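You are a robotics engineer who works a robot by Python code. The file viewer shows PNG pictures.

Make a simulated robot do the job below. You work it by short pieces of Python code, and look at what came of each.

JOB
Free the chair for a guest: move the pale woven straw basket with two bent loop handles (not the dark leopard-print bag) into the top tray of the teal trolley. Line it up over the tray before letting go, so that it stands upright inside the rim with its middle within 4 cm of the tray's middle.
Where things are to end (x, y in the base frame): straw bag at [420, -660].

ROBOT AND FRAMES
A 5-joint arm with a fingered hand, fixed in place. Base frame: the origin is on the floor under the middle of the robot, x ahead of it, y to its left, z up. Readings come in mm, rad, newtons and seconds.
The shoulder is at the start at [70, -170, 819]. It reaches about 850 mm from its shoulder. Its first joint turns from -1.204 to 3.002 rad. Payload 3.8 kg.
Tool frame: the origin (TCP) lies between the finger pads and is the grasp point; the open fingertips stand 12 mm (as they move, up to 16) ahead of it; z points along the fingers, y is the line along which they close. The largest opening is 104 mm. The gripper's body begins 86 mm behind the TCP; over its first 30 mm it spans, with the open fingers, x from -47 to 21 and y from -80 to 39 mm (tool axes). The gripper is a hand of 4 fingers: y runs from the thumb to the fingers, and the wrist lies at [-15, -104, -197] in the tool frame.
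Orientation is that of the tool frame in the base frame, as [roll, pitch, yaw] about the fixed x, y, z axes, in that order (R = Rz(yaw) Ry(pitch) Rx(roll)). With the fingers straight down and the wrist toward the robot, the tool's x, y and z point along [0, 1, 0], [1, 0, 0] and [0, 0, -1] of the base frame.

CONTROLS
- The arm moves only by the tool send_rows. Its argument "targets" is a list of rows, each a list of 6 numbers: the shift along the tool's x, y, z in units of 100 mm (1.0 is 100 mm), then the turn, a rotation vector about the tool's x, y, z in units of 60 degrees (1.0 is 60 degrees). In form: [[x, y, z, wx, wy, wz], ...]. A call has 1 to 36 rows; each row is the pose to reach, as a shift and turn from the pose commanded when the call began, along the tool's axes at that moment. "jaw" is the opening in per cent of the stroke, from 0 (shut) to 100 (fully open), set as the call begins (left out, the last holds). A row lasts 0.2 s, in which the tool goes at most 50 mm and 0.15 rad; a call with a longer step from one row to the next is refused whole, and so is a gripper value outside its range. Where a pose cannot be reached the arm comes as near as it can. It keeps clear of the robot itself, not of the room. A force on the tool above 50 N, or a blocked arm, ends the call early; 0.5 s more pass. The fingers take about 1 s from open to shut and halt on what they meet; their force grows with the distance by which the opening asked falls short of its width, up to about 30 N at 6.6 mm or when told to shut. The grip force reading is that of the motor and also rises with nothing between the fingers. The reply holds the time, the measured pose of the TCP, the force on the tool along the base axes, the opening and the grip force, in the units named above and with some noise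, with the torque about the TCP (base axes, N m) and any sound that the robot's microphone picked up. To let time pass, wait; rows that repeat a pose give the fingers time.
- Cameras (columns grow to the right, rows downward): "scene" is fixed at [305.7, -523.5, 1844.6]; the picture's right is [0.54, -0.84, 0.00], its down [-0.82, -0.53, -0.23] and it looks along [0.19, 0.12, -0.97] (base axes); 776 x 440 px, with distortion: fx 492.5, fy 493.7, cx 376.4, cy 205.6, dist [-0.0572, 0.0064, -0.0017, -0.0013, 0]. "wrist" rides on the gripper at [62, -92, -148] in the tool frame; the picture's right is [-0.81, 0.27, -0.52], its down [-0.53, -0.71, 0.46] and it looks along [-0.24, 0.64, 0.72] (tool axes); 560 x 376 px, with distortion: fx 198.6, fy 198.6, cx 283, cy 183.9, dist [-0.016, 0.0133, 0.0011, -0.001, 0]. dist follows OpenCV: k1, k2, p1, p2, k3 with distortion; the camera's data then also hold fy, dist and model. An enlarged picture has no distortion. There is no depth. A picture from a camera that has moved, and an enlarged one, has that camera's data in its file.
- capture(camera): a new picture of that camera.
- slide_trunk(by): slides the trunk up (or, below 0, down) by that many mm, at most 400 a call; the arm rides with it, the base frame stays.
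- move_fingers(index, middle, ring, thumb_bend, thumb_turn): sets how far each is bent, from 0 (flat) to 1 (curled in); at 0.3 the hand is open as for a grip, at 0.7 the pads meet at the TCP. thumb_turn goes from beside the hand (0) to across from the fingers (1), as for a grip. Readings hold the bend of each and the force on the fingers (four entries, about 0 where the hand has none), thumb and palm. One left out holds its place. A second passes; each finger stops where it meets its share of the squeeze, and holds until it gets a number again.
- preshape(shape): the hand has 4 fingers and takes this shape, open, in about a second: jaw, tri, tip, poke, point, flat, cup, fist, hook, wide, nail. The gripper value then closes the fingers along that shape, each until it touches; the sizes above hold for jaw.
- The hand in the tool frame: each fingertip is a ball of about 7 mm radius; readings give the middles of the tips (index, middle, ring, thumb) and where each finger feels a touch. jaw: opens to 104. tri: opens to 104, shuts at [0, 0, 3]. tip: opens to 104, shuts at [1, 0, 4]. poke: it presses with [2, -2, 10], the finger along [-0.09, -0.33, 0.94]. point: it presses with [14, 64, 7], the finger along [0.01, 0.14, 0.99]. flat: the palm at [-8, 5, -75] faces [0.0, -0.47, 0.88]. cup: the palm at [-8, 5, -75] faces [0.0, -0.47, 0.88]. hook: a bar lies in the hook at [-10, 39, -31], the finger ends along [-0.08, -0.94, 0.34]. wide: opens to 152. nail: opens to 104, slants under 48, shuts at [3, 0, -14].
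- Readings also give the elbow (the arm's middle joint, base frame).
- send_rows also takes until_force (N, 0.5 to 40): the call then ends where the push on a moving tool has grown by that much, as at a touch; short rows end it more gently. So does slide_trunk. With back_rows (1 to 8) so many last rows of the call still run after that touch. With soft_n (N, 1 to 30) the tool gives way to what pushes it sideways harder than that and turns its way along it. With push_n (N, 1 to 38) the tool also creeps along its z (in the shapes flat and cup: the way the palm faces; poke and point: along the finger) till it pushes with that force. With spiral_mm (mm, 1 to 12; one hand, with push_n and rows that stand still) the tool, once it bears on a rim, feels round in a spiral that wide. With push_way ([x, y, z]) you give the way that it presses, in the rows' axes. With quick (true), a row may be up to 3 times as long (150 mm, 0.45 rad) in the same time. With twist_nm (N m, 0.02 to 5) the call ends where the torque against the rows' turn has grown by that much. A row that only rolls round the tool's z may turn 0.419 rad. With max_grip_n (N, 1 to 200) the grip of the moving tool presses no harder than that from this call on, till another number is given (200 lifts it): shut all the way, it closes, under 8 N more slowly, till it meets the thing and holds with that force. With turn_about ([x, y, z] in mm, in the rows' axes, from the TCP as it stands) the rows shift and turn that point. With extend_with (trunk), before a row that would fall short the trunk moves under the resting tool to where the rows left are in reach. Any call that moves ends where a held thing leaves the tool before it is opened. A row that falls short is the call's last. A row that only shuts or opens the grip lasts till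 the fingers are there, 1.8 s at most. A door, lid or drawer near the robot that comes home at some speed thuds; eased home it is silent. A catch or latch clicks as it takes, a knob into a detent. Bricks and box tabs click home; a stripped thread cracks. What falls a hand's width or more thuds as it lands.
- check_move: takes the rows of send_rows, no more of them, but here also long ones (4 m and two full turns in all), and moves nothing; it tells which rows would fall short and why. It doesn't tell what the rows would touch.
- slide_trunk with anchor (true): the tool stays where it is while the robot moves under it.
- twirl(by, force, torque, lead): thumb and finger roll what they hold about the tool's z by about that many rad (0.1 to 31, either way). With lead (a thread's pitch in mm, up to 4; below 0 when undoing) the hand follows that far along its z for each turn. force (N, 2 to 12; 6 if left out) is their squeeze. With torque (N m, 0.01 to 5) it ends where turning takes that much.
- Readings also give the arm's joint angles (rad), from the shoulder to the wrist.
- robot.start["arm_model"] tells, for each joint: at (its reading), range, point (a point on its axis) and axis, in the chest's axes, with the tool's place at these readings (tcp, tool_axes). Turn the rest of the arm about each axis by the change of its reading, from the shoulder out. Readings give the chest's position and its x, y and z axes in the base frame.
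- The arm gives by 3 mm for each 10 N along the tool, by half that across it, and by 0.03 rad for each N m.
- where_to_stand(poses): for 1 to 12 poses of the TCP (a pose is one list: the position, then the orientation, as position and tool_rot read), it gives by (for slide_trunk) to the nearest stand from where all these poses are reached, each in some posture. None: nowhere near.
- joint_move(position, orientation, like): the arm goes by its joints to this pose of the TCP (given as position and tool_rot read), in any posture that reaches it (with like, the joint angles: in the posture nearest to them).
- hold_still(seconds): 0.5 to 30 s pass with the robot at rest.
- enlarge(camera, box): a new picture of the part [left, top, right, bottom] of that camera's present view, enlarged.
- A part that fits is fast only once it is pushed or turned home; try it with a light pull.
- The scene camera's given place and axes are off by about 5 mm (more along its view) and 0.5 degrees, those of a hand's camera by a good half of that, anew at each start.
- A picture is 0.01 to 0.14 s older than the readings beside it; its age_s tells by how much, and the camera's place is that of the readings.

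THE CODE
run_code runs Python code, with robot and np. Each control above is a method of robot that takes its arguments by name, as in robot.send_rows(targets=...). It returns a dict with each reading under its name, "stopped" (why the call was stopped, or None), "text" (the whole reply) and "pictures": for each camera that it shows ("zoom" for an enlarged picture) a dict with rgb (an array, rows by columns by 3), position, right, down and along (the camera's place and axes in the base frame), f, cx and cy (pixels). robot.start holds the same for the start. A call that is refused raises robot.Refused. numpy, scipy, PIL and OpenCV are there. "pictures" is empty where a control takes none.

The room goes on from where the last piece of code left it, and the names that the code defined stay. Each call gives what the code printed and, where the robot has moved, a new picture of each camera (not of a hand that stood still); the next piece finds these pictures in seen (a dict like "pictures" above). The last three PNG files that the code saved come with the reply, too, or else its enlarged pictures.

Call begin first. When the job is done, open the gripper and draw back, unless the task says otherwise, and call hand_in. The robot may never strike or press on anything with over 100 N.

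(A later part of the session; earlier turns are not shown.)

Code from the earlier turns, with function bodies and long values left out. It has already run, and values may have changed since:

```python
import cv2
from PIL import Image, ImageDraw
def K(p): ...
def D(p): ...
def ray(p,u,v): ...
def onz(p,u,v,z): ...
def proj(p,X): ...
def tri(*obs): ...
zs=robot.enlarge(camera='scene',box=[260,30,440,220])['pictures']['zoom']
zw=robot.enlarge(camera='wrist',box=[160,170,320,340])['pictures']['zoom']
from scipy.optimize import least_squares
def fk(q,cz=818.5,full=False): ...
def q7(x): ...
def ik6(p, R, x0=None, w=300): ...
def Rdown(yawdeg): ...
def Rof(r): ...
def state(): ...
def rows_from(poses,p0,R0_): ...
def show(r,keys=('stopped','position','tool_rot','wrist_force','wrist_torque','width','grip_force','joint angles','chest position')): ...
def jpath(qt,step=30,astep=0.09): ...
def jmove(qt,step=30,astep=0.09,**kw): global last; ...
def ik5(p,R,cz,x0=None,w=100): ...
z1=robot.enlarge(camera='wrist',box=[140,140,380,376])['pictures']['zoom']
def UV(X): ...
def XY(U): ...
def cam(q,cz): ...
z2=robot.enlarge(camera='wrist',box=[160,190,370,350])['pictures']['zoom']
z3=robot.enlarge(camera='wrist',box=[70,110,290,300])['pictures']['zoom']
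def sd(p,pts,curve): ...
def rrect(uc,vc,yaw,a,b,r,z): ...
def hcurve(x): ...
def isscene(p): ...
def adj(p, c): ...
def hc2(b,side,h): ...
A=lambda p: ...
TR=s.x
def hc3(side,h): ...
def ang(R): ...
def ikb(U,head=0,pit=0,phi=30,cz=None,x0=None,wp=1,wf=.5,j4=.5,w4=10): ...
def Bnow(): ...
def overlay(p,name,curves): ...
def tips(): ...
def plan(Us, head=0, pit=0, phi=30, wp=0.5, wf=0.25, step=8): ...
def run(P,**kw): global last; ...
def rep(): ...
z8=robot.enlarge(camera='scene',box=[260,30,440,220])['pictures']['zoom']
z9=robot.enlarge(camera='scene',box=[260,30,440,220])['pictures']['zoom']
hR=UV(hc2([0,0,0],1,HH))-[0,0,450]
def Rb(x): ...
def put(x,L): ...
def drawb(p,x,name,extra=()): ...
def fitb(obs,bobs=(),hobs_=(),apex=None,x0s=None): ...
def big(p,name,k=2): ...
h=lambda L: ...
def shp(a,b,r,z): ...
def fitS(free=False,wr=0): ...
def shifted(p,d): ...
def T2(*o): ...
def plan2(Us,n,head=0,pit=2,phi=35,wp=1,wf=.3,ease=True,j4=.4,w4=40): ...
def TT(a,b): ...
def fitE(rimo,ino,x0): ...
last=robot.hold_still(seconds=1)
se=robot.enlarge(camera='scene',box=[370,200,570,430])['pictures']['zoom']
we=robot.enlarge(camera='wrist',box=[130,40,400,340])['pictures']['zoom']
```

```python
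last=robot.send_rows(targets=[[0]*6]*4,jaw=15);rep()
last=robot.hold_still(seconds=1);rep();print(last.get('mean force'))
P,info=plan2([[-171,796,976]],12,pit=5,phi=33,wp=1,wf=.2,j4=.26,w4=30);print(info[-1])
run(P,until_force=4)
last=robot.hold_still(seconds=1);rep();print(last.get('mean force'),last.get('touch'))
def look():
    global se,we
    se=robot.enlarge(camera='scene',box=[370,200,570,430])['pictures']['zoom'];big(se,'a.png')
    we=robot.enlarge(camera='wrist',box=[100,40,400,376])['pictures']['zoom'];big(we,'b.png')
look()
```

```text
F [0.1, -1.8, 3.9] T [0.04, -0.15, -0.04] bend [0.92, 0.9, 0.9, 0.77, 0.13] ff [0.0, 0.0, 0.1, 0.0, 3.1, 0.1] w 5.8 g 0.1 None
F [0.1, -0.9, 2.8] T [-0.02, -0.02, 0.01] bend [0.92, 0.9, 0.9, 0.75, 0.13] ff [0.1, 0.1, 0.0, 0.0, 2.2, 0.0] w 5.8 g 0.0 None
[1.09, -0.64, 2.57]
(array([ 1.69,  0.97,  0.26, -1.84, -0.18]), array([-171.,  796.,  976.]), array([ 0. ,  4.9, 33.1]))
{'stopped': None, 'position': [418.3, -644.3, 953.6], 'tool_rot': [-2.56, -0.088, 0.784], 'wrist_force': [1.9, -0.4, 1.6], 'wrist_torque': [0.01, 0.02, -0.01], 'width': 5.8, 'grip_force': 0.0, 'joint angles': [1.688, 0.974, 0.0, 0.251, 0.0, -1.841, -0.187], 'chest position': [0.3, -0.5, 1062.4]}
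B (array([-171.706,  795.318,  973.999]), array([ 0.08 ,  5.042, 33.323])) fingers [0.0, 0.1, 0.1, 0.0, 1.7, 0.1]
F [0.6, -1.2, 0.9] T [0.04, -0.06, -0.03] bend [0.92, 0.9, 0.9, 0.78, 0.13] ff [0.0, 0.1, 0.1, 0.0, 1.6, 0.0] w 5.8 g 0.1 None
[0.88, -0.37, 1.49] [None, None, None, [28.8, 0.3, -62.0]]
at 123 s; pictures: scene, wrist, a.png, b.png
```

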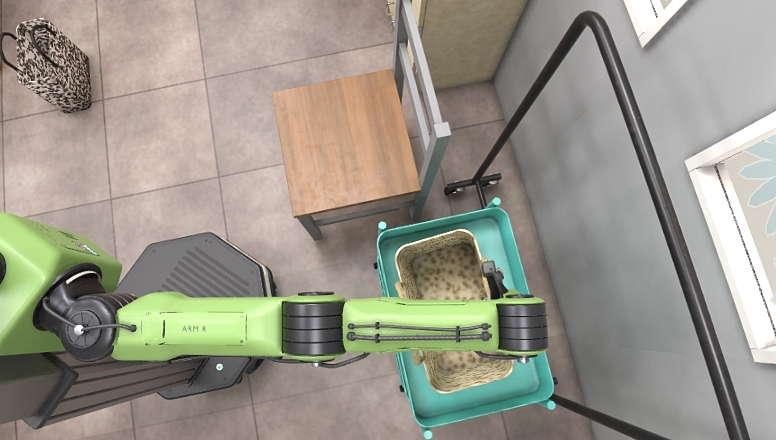

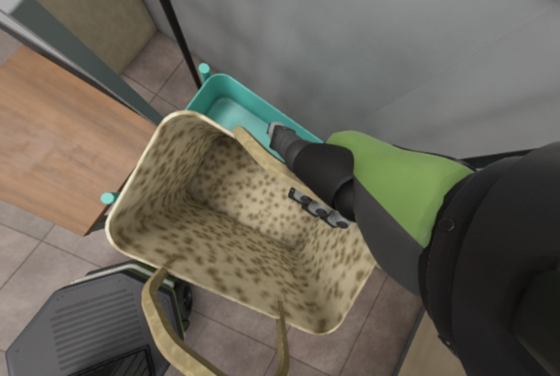

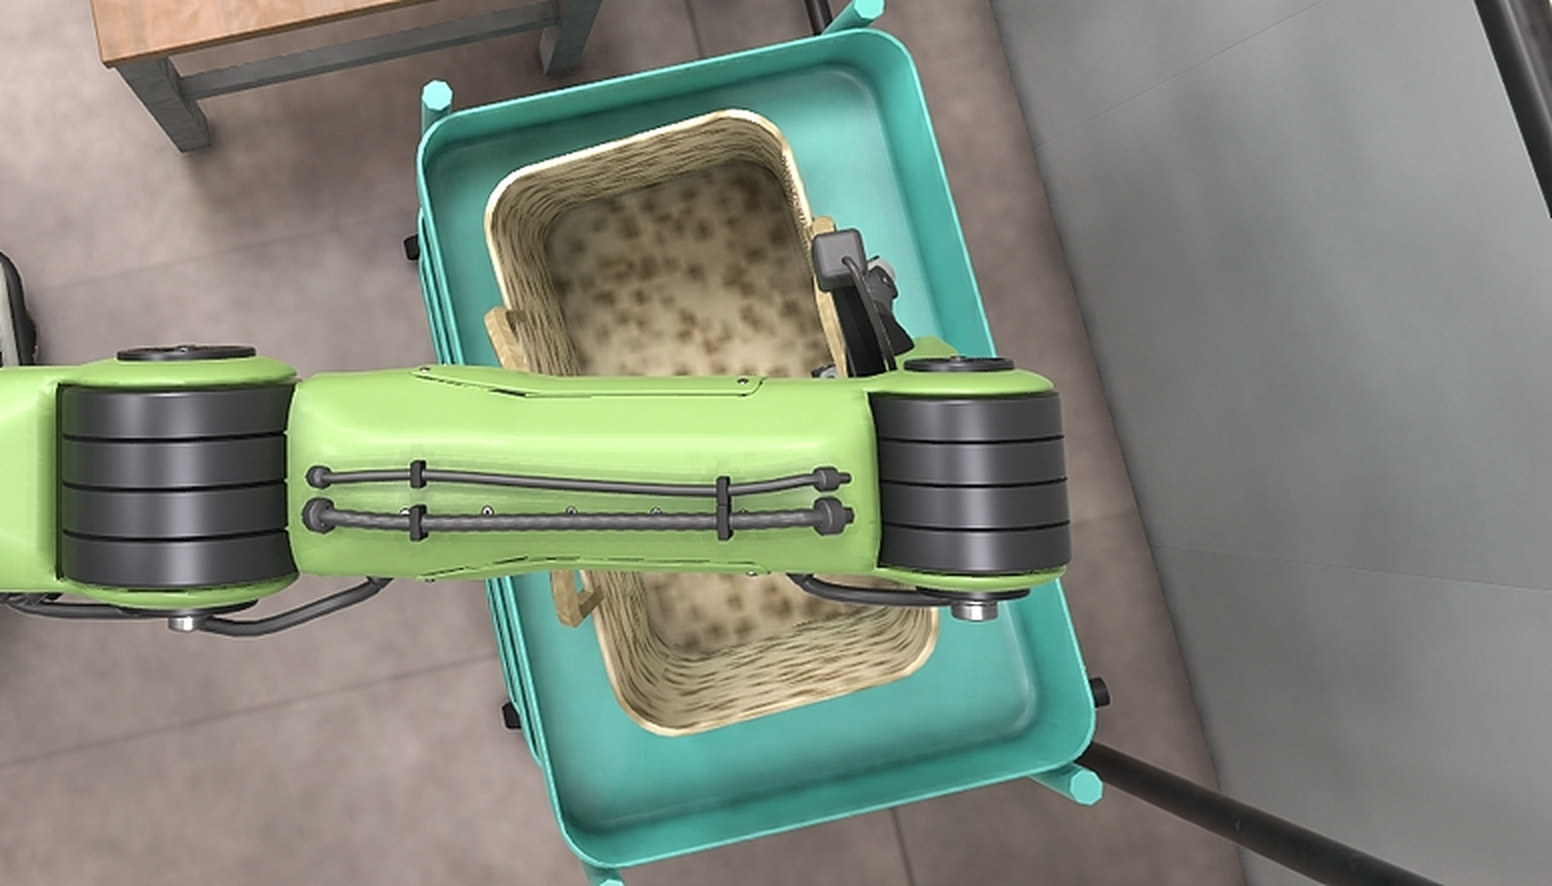

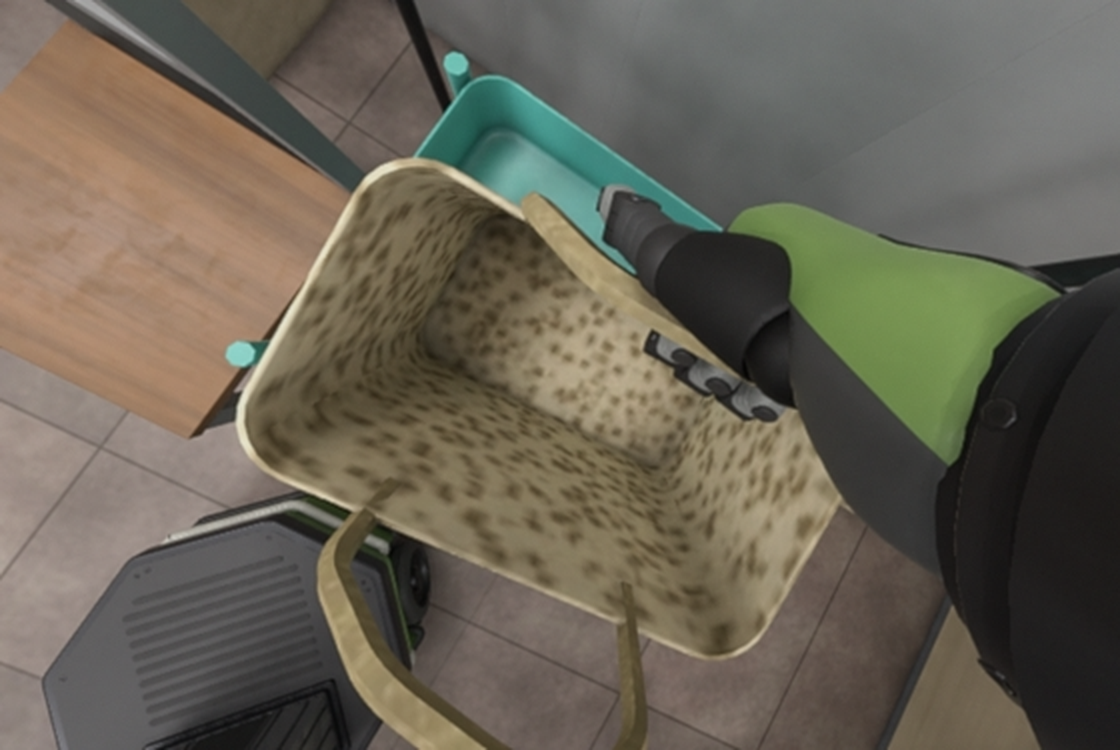

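```python
print('rim far-left',TT((497,190),(250,450)),'far-right',TT((765,118),(385,168)),'near-left',TT((645,727),(728,653)))
print('floor far-left',TT((555,225),(425,345)),'far-right',TT((765,160),(488,220)),'near-left',TT((672,657),(660,468)))
print('L tabs',TT((522,318),(396,484)),TT((597,595),(626,585)))
print('R handle far knee',TT((823,222),(533,200)))
rimE=[(se,h([(490,240),(497,190),(530,168),(640,135),(725,113),(765,118),(790,160),(808,220),(937,625),(925,660),(895,680),(780,710),(680,733),(645,727),(615,680),(598,610)])),(we,h([(520,212),(460,175),(410,162),(365,185),(300,300),(243,410),(255,458),(330,500),(480,570),(640,632),(720,656),(765,625),(835,505)]))]
inE=[(se,h([(555,240),(590,200),(660,182),(740,160),(780,180),(570,340),(645,610),(680,658),(790,635)])),(we,h([(488,220),(450,270),(425,335),(470,378),(570,425),(655,467),(690,430)]))]
xe=fitE(rimE,inE,[-170,765,690,3,0,0])
print('apex',UV(put(xe,hR[21:22])));print(tips())
drawb(se,xe,'a.png',[rrect(*TR)]);drawb(we,xe,'b.png',[rrect(*TR)])
```

```text
rim far-left (array([-30., 653., 909.]), [3.4, 3.4]) far-right (array([-25., 786., 944.]), [1.9, 1.9]) near-left (array([-292.,  667.,  903.]), [1.2, 1.2])
floor far-left (array([-29., 699., 699.]), [0.9, 0.9]) far-right (array([-22., 823., 747.]), [3.0, 3.0]) near-left (array([-289.,  710.,  689.]), [1.2, 1.2])
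L tabs (array([-91., 655., 878.]), [0.4, 0.4]) (array([-232.,  662.,  875.]), [0.8, 0.8])
R handle far knee (array([-80., 804., 949.]), [2.0, 2.0])
[-152.069  775.795  670.543   10.94    -0.397   -3.113  137.541   73.186   32.881] 1.1280681057569144
[-1 -1 -1 -1  0 -1  1  1  0  1  0  0  0  0  0  2 -3 -4 -1  2  1  1  0 -2 -5 -1  1  0  3  4 -1  0  0 -2 -1 -1 -1  0  0 -3  2 -1  1  0  0  2  1  0]
apex [[-154.278  780.7   1027.228]]
[[-155.456  780.653  992.253]
 [-173.247  778.149  987.994]
 [-190.457  778.943  993.024]
 [-111.871  814.463  966.499]]
at 123 s; pictures: a.png, b.png
```

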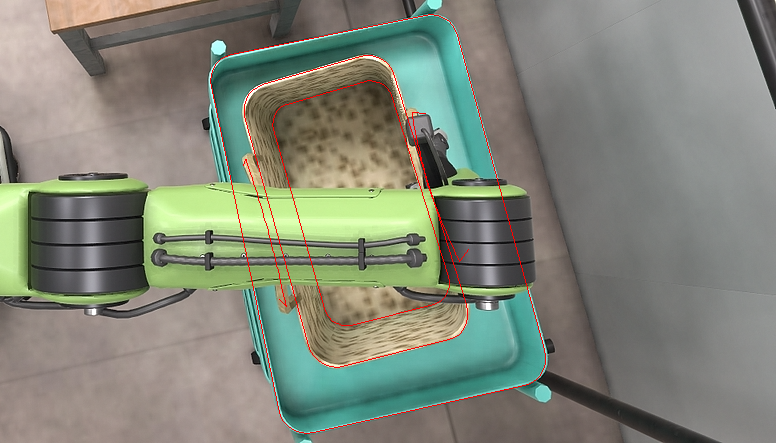

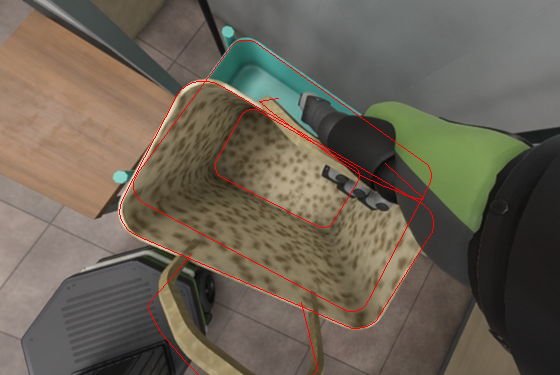

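```python
for U,pit,phi in (([-172,822,984],3,26),([-172,848,987],1,19)):
    P,info=plan2([U],12,pit=pit,phi=phi,wp=1,wf=.2,j4=.26,w4=30);print(info[-1])
    run(P,until_force=4)
    last=robot.hold_still(seconds=1);rep();print(last.get('mean force'),last.get('touch'))
    if np.linalg.norm(last['mean force'])>5: break
look()
```

```text
(array([ 1.68,  0.96,  0.27, -1.72, -0.18]), array([-172.,  822.,  984.]), array([-0.1,  3.4, 25.5]))
{'stopped': None, 'position': [439.2, -665.8, 958.5], 'tool_rot': [-2.694, -0.053, 0.785], 'wrist_force': [1.1, 0.2, -0.2], 'wrist_torque': [0.03, 0.0, -0.03], 'width': 5.9, 'grip_force': 0.1, 'joint angles': [1.677, 0.963, 0.0, 0.286, 0.0, -1.73, -0.178], 'chest position': [0.4, -0.7, 1062.4]}
B (array([-171.665,  822.063,  984.975]), array([ 0.023,  3.037, 25.645])) fingers [0.4, 0.1, 0.2, 0.0, 1.1, 0.1]
F [0.8, 0.1, -0.2] T [0.05, 0.04, 0.03] bend [0.92, 0.9, 0.9, 0.75, 0.13] ff [0.1, 0.0, 0.8, 0.1, 0.4, 0.0] w 5.8 g 0.1 None
[1.18, -0.49, 0.32] [None, None, [-33.1, 25.3, -56.6], [36.3, 17.4, -52.3]]
(array([ 1.67,  0.95,  0.28, -1.59, -0.18]), array([-172.,  848.,  987.]), array([-0. ,  1.4, 18.5]))
{'stopped': None, 'position': [459.5, -687.5, 955.7], 'tool_rot': [-2.821, -0.021, 0.785], 'wrist_force': [0.5, -0.7, 0.1], 'wrist_torque': [-0.02, 0.0, 0.0], 'width': 5.9, 'grip_force': 0.0, 'joint angles': [1.665, 0.955, 0.0, 0.279, 0.0, -1.588, -0.176], 'chest position': [0.2, -0.4, 1062.4]}
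B (array([-171.904,  848.009,  987.465]), array([ 0.023,  1.203, 18.369])) fingers [0.0, 0.0, 0.1, 0.0, 0.5, 0.0]
F [1.6, -0.5, 0.8] T [0.06, 0.03, -0.03] bend [0.92, 0.9, 0.9, 0.75, 0.14] ff [0.0, 0.0, 0.0, 0.1, 0.9, 0.0] w 5.9 g 0.0 None
[0.22, 0.23, 0.38] [None, None, None, [26.6, 2.5, -61.2]]
at 132 s; pictures: scene, wrist, a.png, b.png
```

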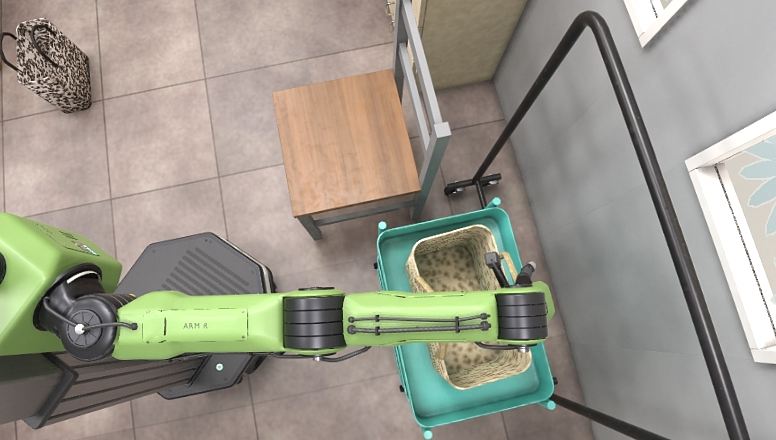

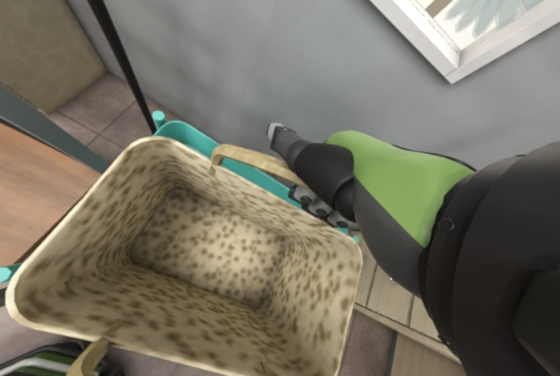

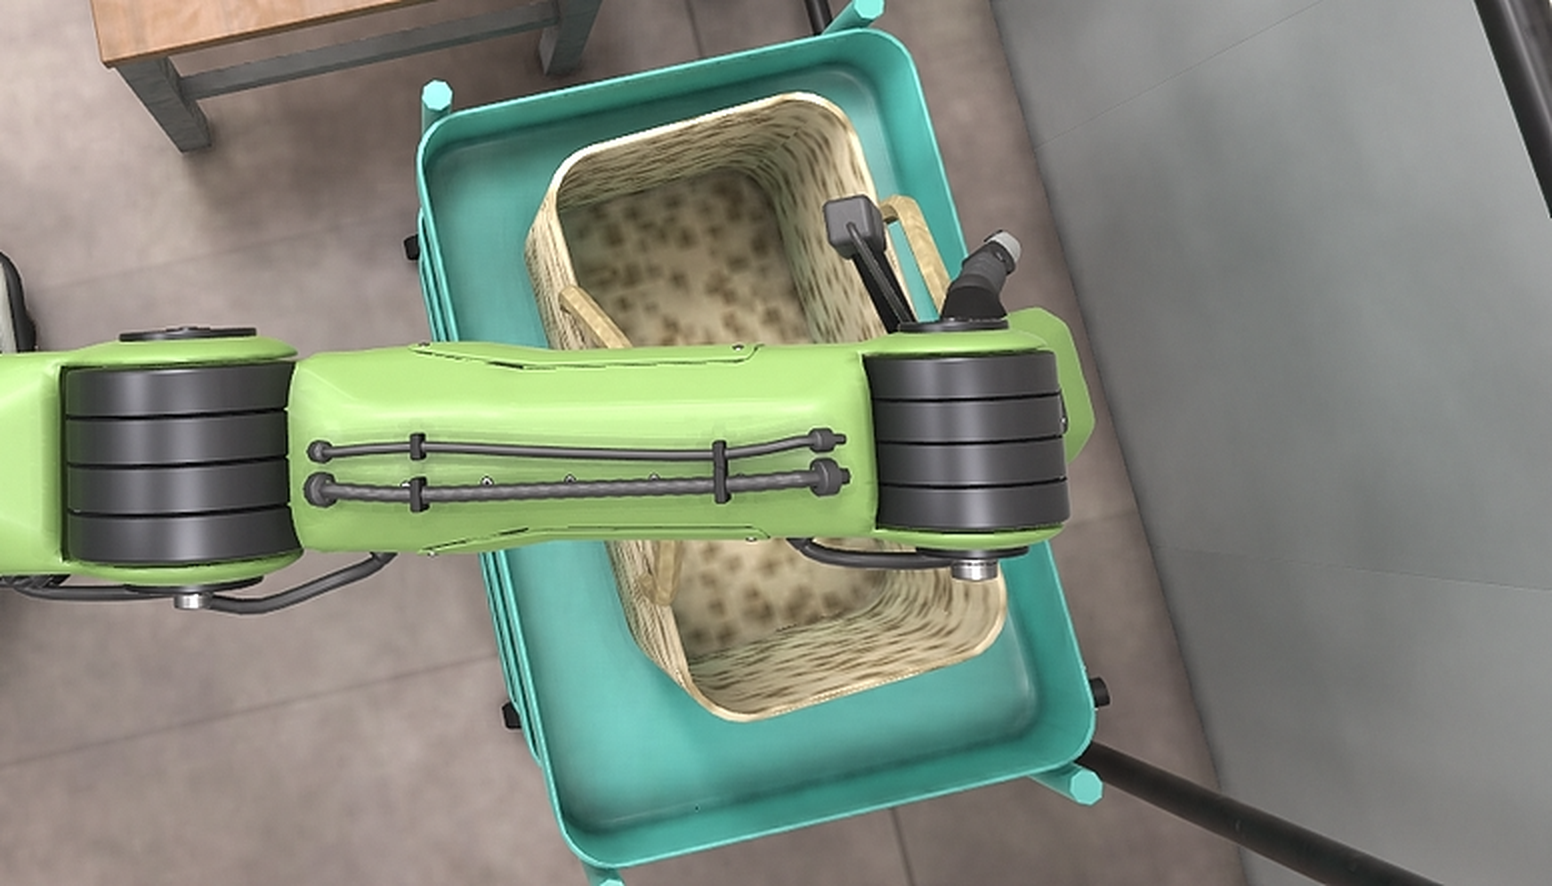

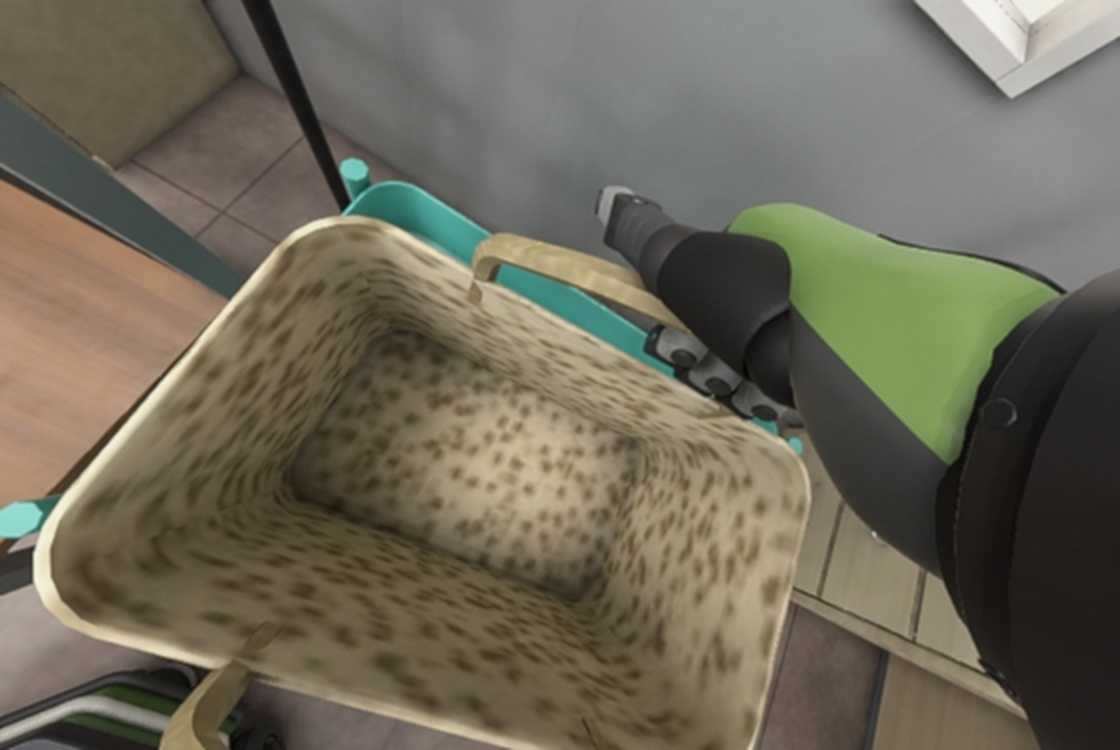

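```python
rimE=[(se,h([(553,205),(562,170),(590,150),(700,119),(785,96),(825,103),(855,145),(872,190),(1003,595),(998,630),(965,658),(850,690),(760,717),(720,714),(692,680),(675,620),(568,270)])),(we,h([(440,252),(390,228),(335,220),(290,240),(200,345),(110,455),(48,540),(48,595),(100,632),(200,658),(400,715),(765,720),(790,590),(808,490),(785,447),(690,388),(560,318)]))]
inE=[(se,h([(600,195),(690,170),(745,172),(780,220),(805,320),(880,580),(865,615),(780,636),(700,655)])),(we,h([(395,332),(340,400),(293,470),(320,510),(450,558),(565,598),(600,575),(640,470),(620,432),(500,372)]))]
xe=fitE(rimE,inE,[-155,777,660,0,0,-3])
print('centre xy',XY(xe[:3]),'tray',XY([TR[0],TR[1],0]),'apex',UV(put(xe,hR[21:22])));print(tips())
drawb(se,xe,'a.png',[rrect(*TR)]);drawb(we,xe,'b.png',[rrect(*TR)])
```

```text
[-153.526  763.451  673.239    0.307   -0.289   -3.544  134.557   74.942   30.097] 1.1608598390381668
[ 0  0  0  0  0  1  0 -1  1  2  1  2  2  0  0  0 -2 -4 -2 -1  0  0  1  2  1 -1  0 -3 -2  1  2  0 -3 -3 -3 -3  0 -2  1  2 -3 -1  0  1  1  1  0 -1  1
  0  0 -1 -2  1  2 -1]
centre xy [ 431.282 -648.4    673.239] tray [ 426.424 -665.023    0.   ] apex [[-150.927  833.94  1022.92 ]]
[[-154.65   829.221 1000.299]
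 [-172.477  828.149  996.695]
 [-189.311  826.73  1002.916]
 [-113.746  870.001  980.759]]
at 132 s; pictures: a.png, b.png
```

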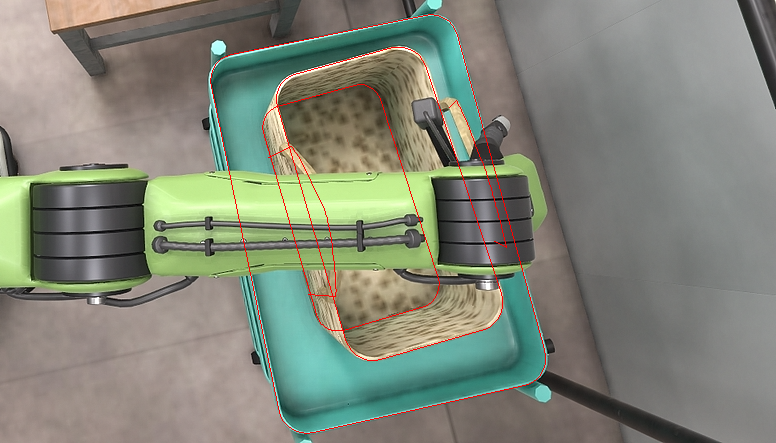

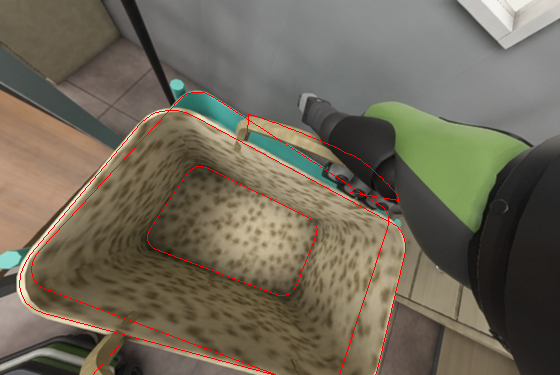

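```python
for j in (45,75,100):
    last=robot.send_rows(targets=[[0]*6]*3,jaw=j);rep()
print(tips())
P,info=plan2([[-172,880,985]],10,pit=0,phi=10,wp=1,wf=.2,j4=.26,w4=30);print(info[-1])
run(P,until_force=2.5);print(tips())
we=robot.enlarge(camera='wrist',box=[170,90,400,290])['pictures']['zoom']
```

```text
F [0.3, 1.2, 0.0] T [0.01, 0.01, 0.05] bend [0.82, 0.8, 0.81, 0.77, 0.13] ff [0.0, 0.0, 0.0, 0.0, 0.5, 0.0] w 17.9 g 0.1 None
F [0.2, -0.3, 0.2] T [0.02, -0.01, -0.02] bend [0.74, 0.71, 0.73, 0.78, 0.14] ff [0.0, 0.0, 0.0, 0.0, 0.4, 0.1] w 30.2 g 0.0 None
F [-0.2, -1.1, 0.3] T [0.01, -0.04, 0.01] bend [0.6, 0.53, 0.58, 0.77, 0.13] ff [0.0, 0.0, 0.1, 0.0, 0.4, 0.0] w 39.7 g 0.0 None
[[-153.008  848.302  961.966]
 [-171.519  849.588  952.725]
 [-189.288  845.159  960.656]
 [-113.024  870.363  981.759]]
(array([ 1.64,  0.94,  0.25, -1.39, -0.18]), array([-172.,  880.,  985.]), array([-0. , -1.3,  9.7]))
{'stopped': None, 'position': [484.9, -715.7, 947.7], 'tool_rot': [-2.972, 0.019, 0.786], 'wrist_force': [-0.3, 0.5, -0.1], 'wrist_torque': [-0.02, 0.01, -0.01], 'width': 39.7, 'grip_force': 0.1, 'joint angles': [1.649, 0.946, 0.0, 0.243, 0.0, -1.384, -0.18], 'chest position': [0.1, -0.6, 1062.4]}
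B (array([-172.473,  880.688,  985.061]), array([-0.034, -1.089,  9.717])) fingers [0.0, 0.0, 0.0, 0.0, 0.0, 0.1]
[[-154.459  884.723  959.165]
 [-173.317  887.327  950.961]
 [-190.774  881.732  958.849]
 [-113.859  904.602  979.237]]
at 138 s; pictures: scene, wrist, 127_zoom.png
```

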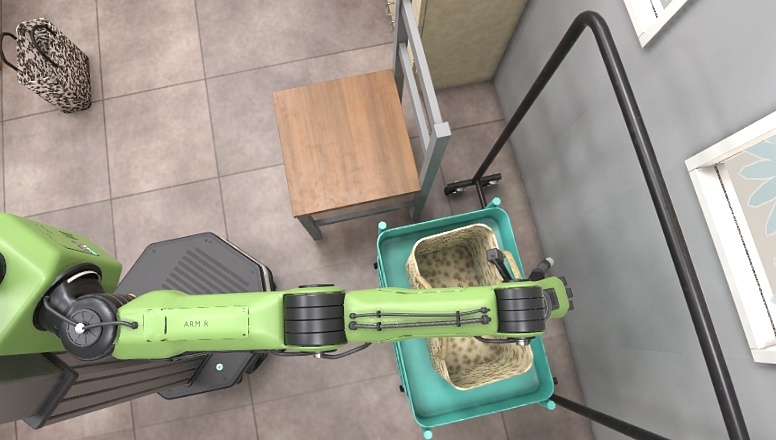

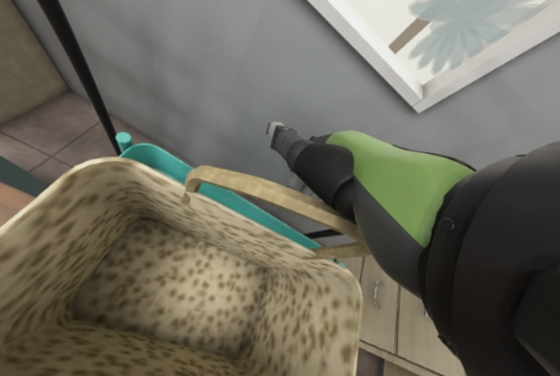

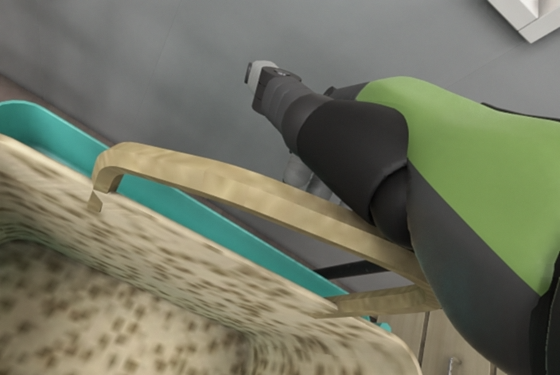

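```python
last=robot.slide_trunk(by=110,until_force=2);rep();print(Bnow())
if not last['stopped']:
    last=robot.slide_trunk(by=130);rep();print(Bnow())
    qt=q7(np.array([1.62,.35,.4,-1.9,-.1]))
    print([UV(p).round() for p,R in jpath(qt)][::4])
    jmove(qt)
    last=robot.preshape(shape='jaw');last=robot.send_rows(targets=[[0]*6]*3,jaw=100)
    last=robot.hold_still(seconds=3);rep();print(last['position'])
    se=robot.enlarge(camera='scene',box=[370,200,570,430])['pictures']['zoom'];big(se,'a.png')
```

```text
F [0.1, -0.9, -1.2] T [-0.01, -0.01, 0.01] bend [0.6, 0.53, 0.58, 0.75, 0.13] ff [0.0, 0.0, 0.1, 0.1, 0.0, 0.0] w 39.7 g 0.0 None
(array([-172.33 ,  881.321, 1093.925]), array([-0.034, -1.089,  9.602]))
F [0.4, -0.2, 0.3] T [0.0, 0.02, 0.02] bend [0.6, 0.53, 0.58, 0.75, 0.13] ff [0.0, 0.1, 0.0, 0.0, 0.0, 0.1] w 39.7 g 0.0 None
(array([-172.402,  879.91 , 1223.661]), array([-0.034, -1.089,  9.717]))
[array([-163.,  848., 1187.]), array([ -48.,  830., 1197.]), array([  58.,  792., 1206.]), array([ 152.,  737., 1215.])]
{'stopped': None, 'position': [633.6, -362.3, 1219.1], 'tool_rot': [-2.616, -0.004, 1.318], 'wrist_force': [-0.3, 0.1, 0.9], 'wrist_torque': [0.0, -0.02, 0.0], 'width': 39.7, 'grip_force': 0.1, 'joint angles': [1.614, 0.349, 0.0, 0.415, 0.0, -1.906, -0.099], 'chest position': [0.2, -0.2, 1301.3]}
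F [1.6, 0.2, 0.4] T [-0.03, 0.01, 0.01] bend [0.3, 0.3, 0.3, 0.34, 0.97] ff [0.0, 0.1, 0.0, 0.1, 0.0, 0.1] w 98.4 g 0.0 None
[633.9, -361.9, 1219.5]
at 155 s; pictures: scene, wrist, a.png
```

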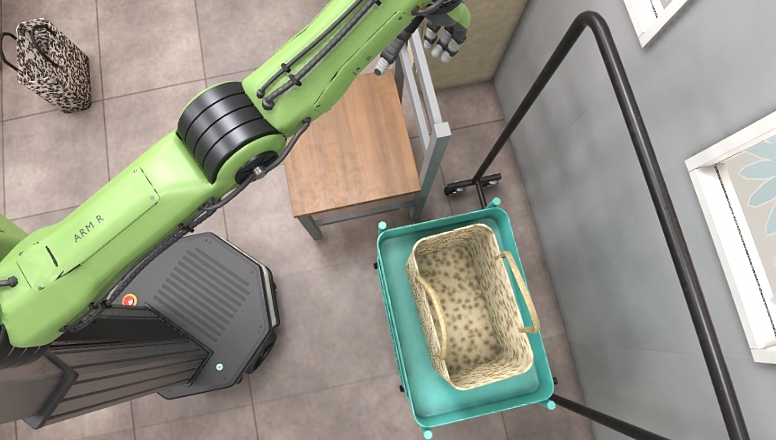

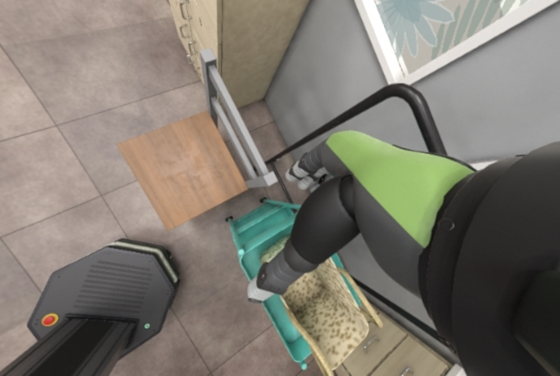

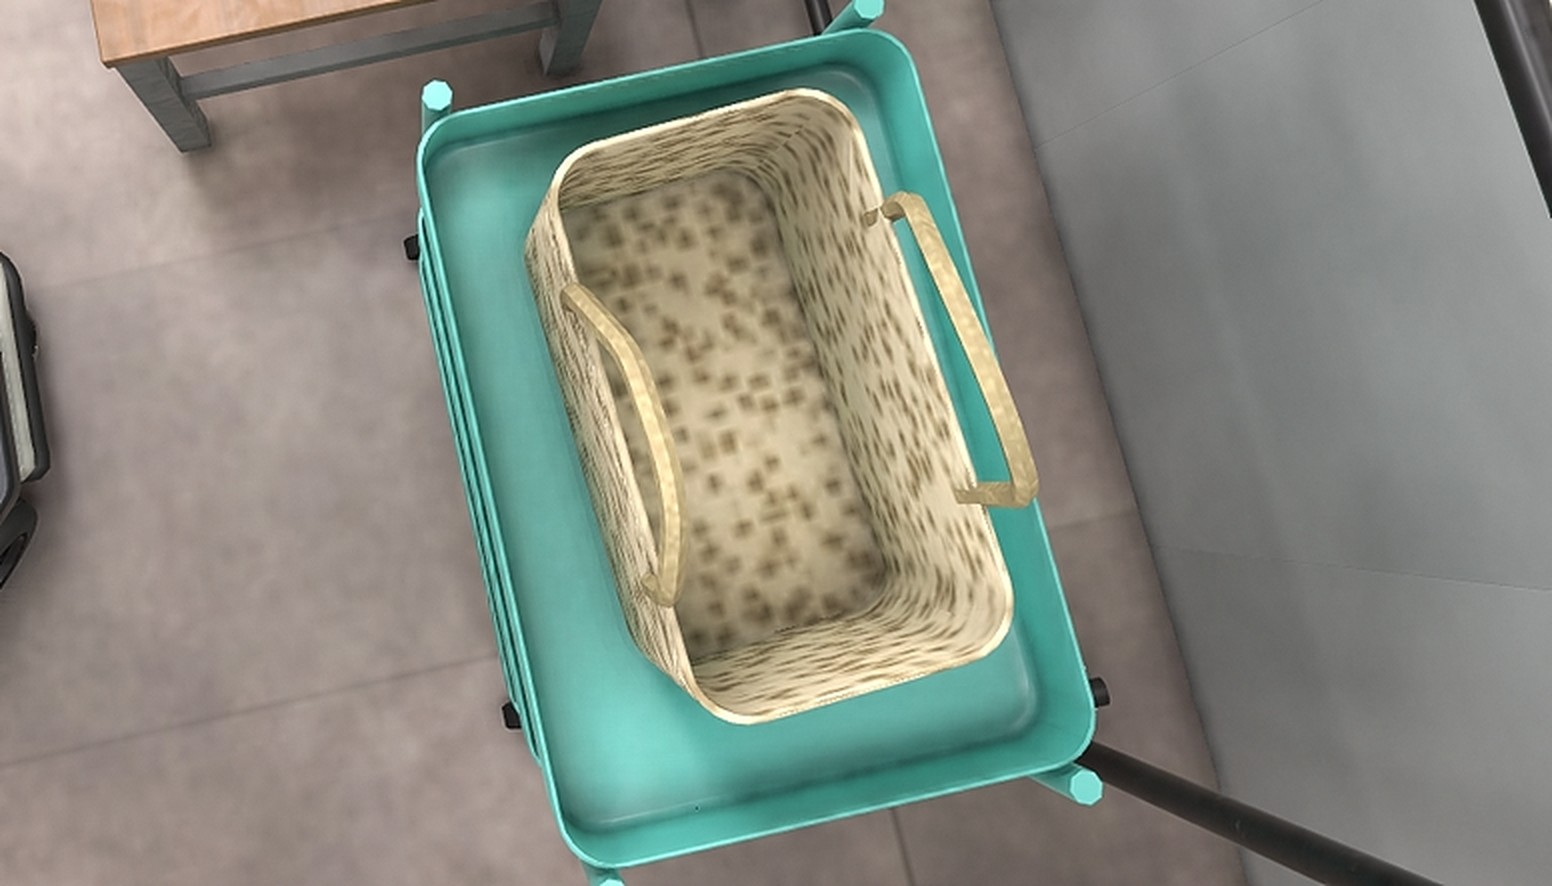

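```python
rimF=h([(553,205),(562,170),(590,149),(700,116),(790,92),(828,100),(858,140),(875,190),(930,350),(985,515),(1010,595),(1003,632),(970,660),(850,694),(765,720),(722,715),(692,680),(675,620),(568,270)])
botF=h([(526,255),(560,385),(600,530),(634,635)])
s=least_squares(lambda x:np.r_[sd(A(se),rimF,put(x,shp(139,77,26,253))),sd(A(se),botF,put(x,shp(137,77,22,0))),.3*(x[2]-676),.5*x[4]],xe,x_scale=[2,2,2,.5,.5,.5])
c=XY(s.x[:3]);print(s.x,np.abs(s.fun).mean(),c,'to target',np.linalg.norm(c[:2]-[420,-660]),'to tray',np.linalg.norm(s.x[:2]-TR[:2]))
```

```text
[-157.002  761.907  680.009   -0.056    0.69    -3.495] 0.6820236608863789 [ 427.733 -649.767  680.009] to target 12.8263391495823 to tray 15.312184260643695
at 155 s; pictures: none, as the robot has not moved
```

Request:
hand_in()

```text
Handed in.
```

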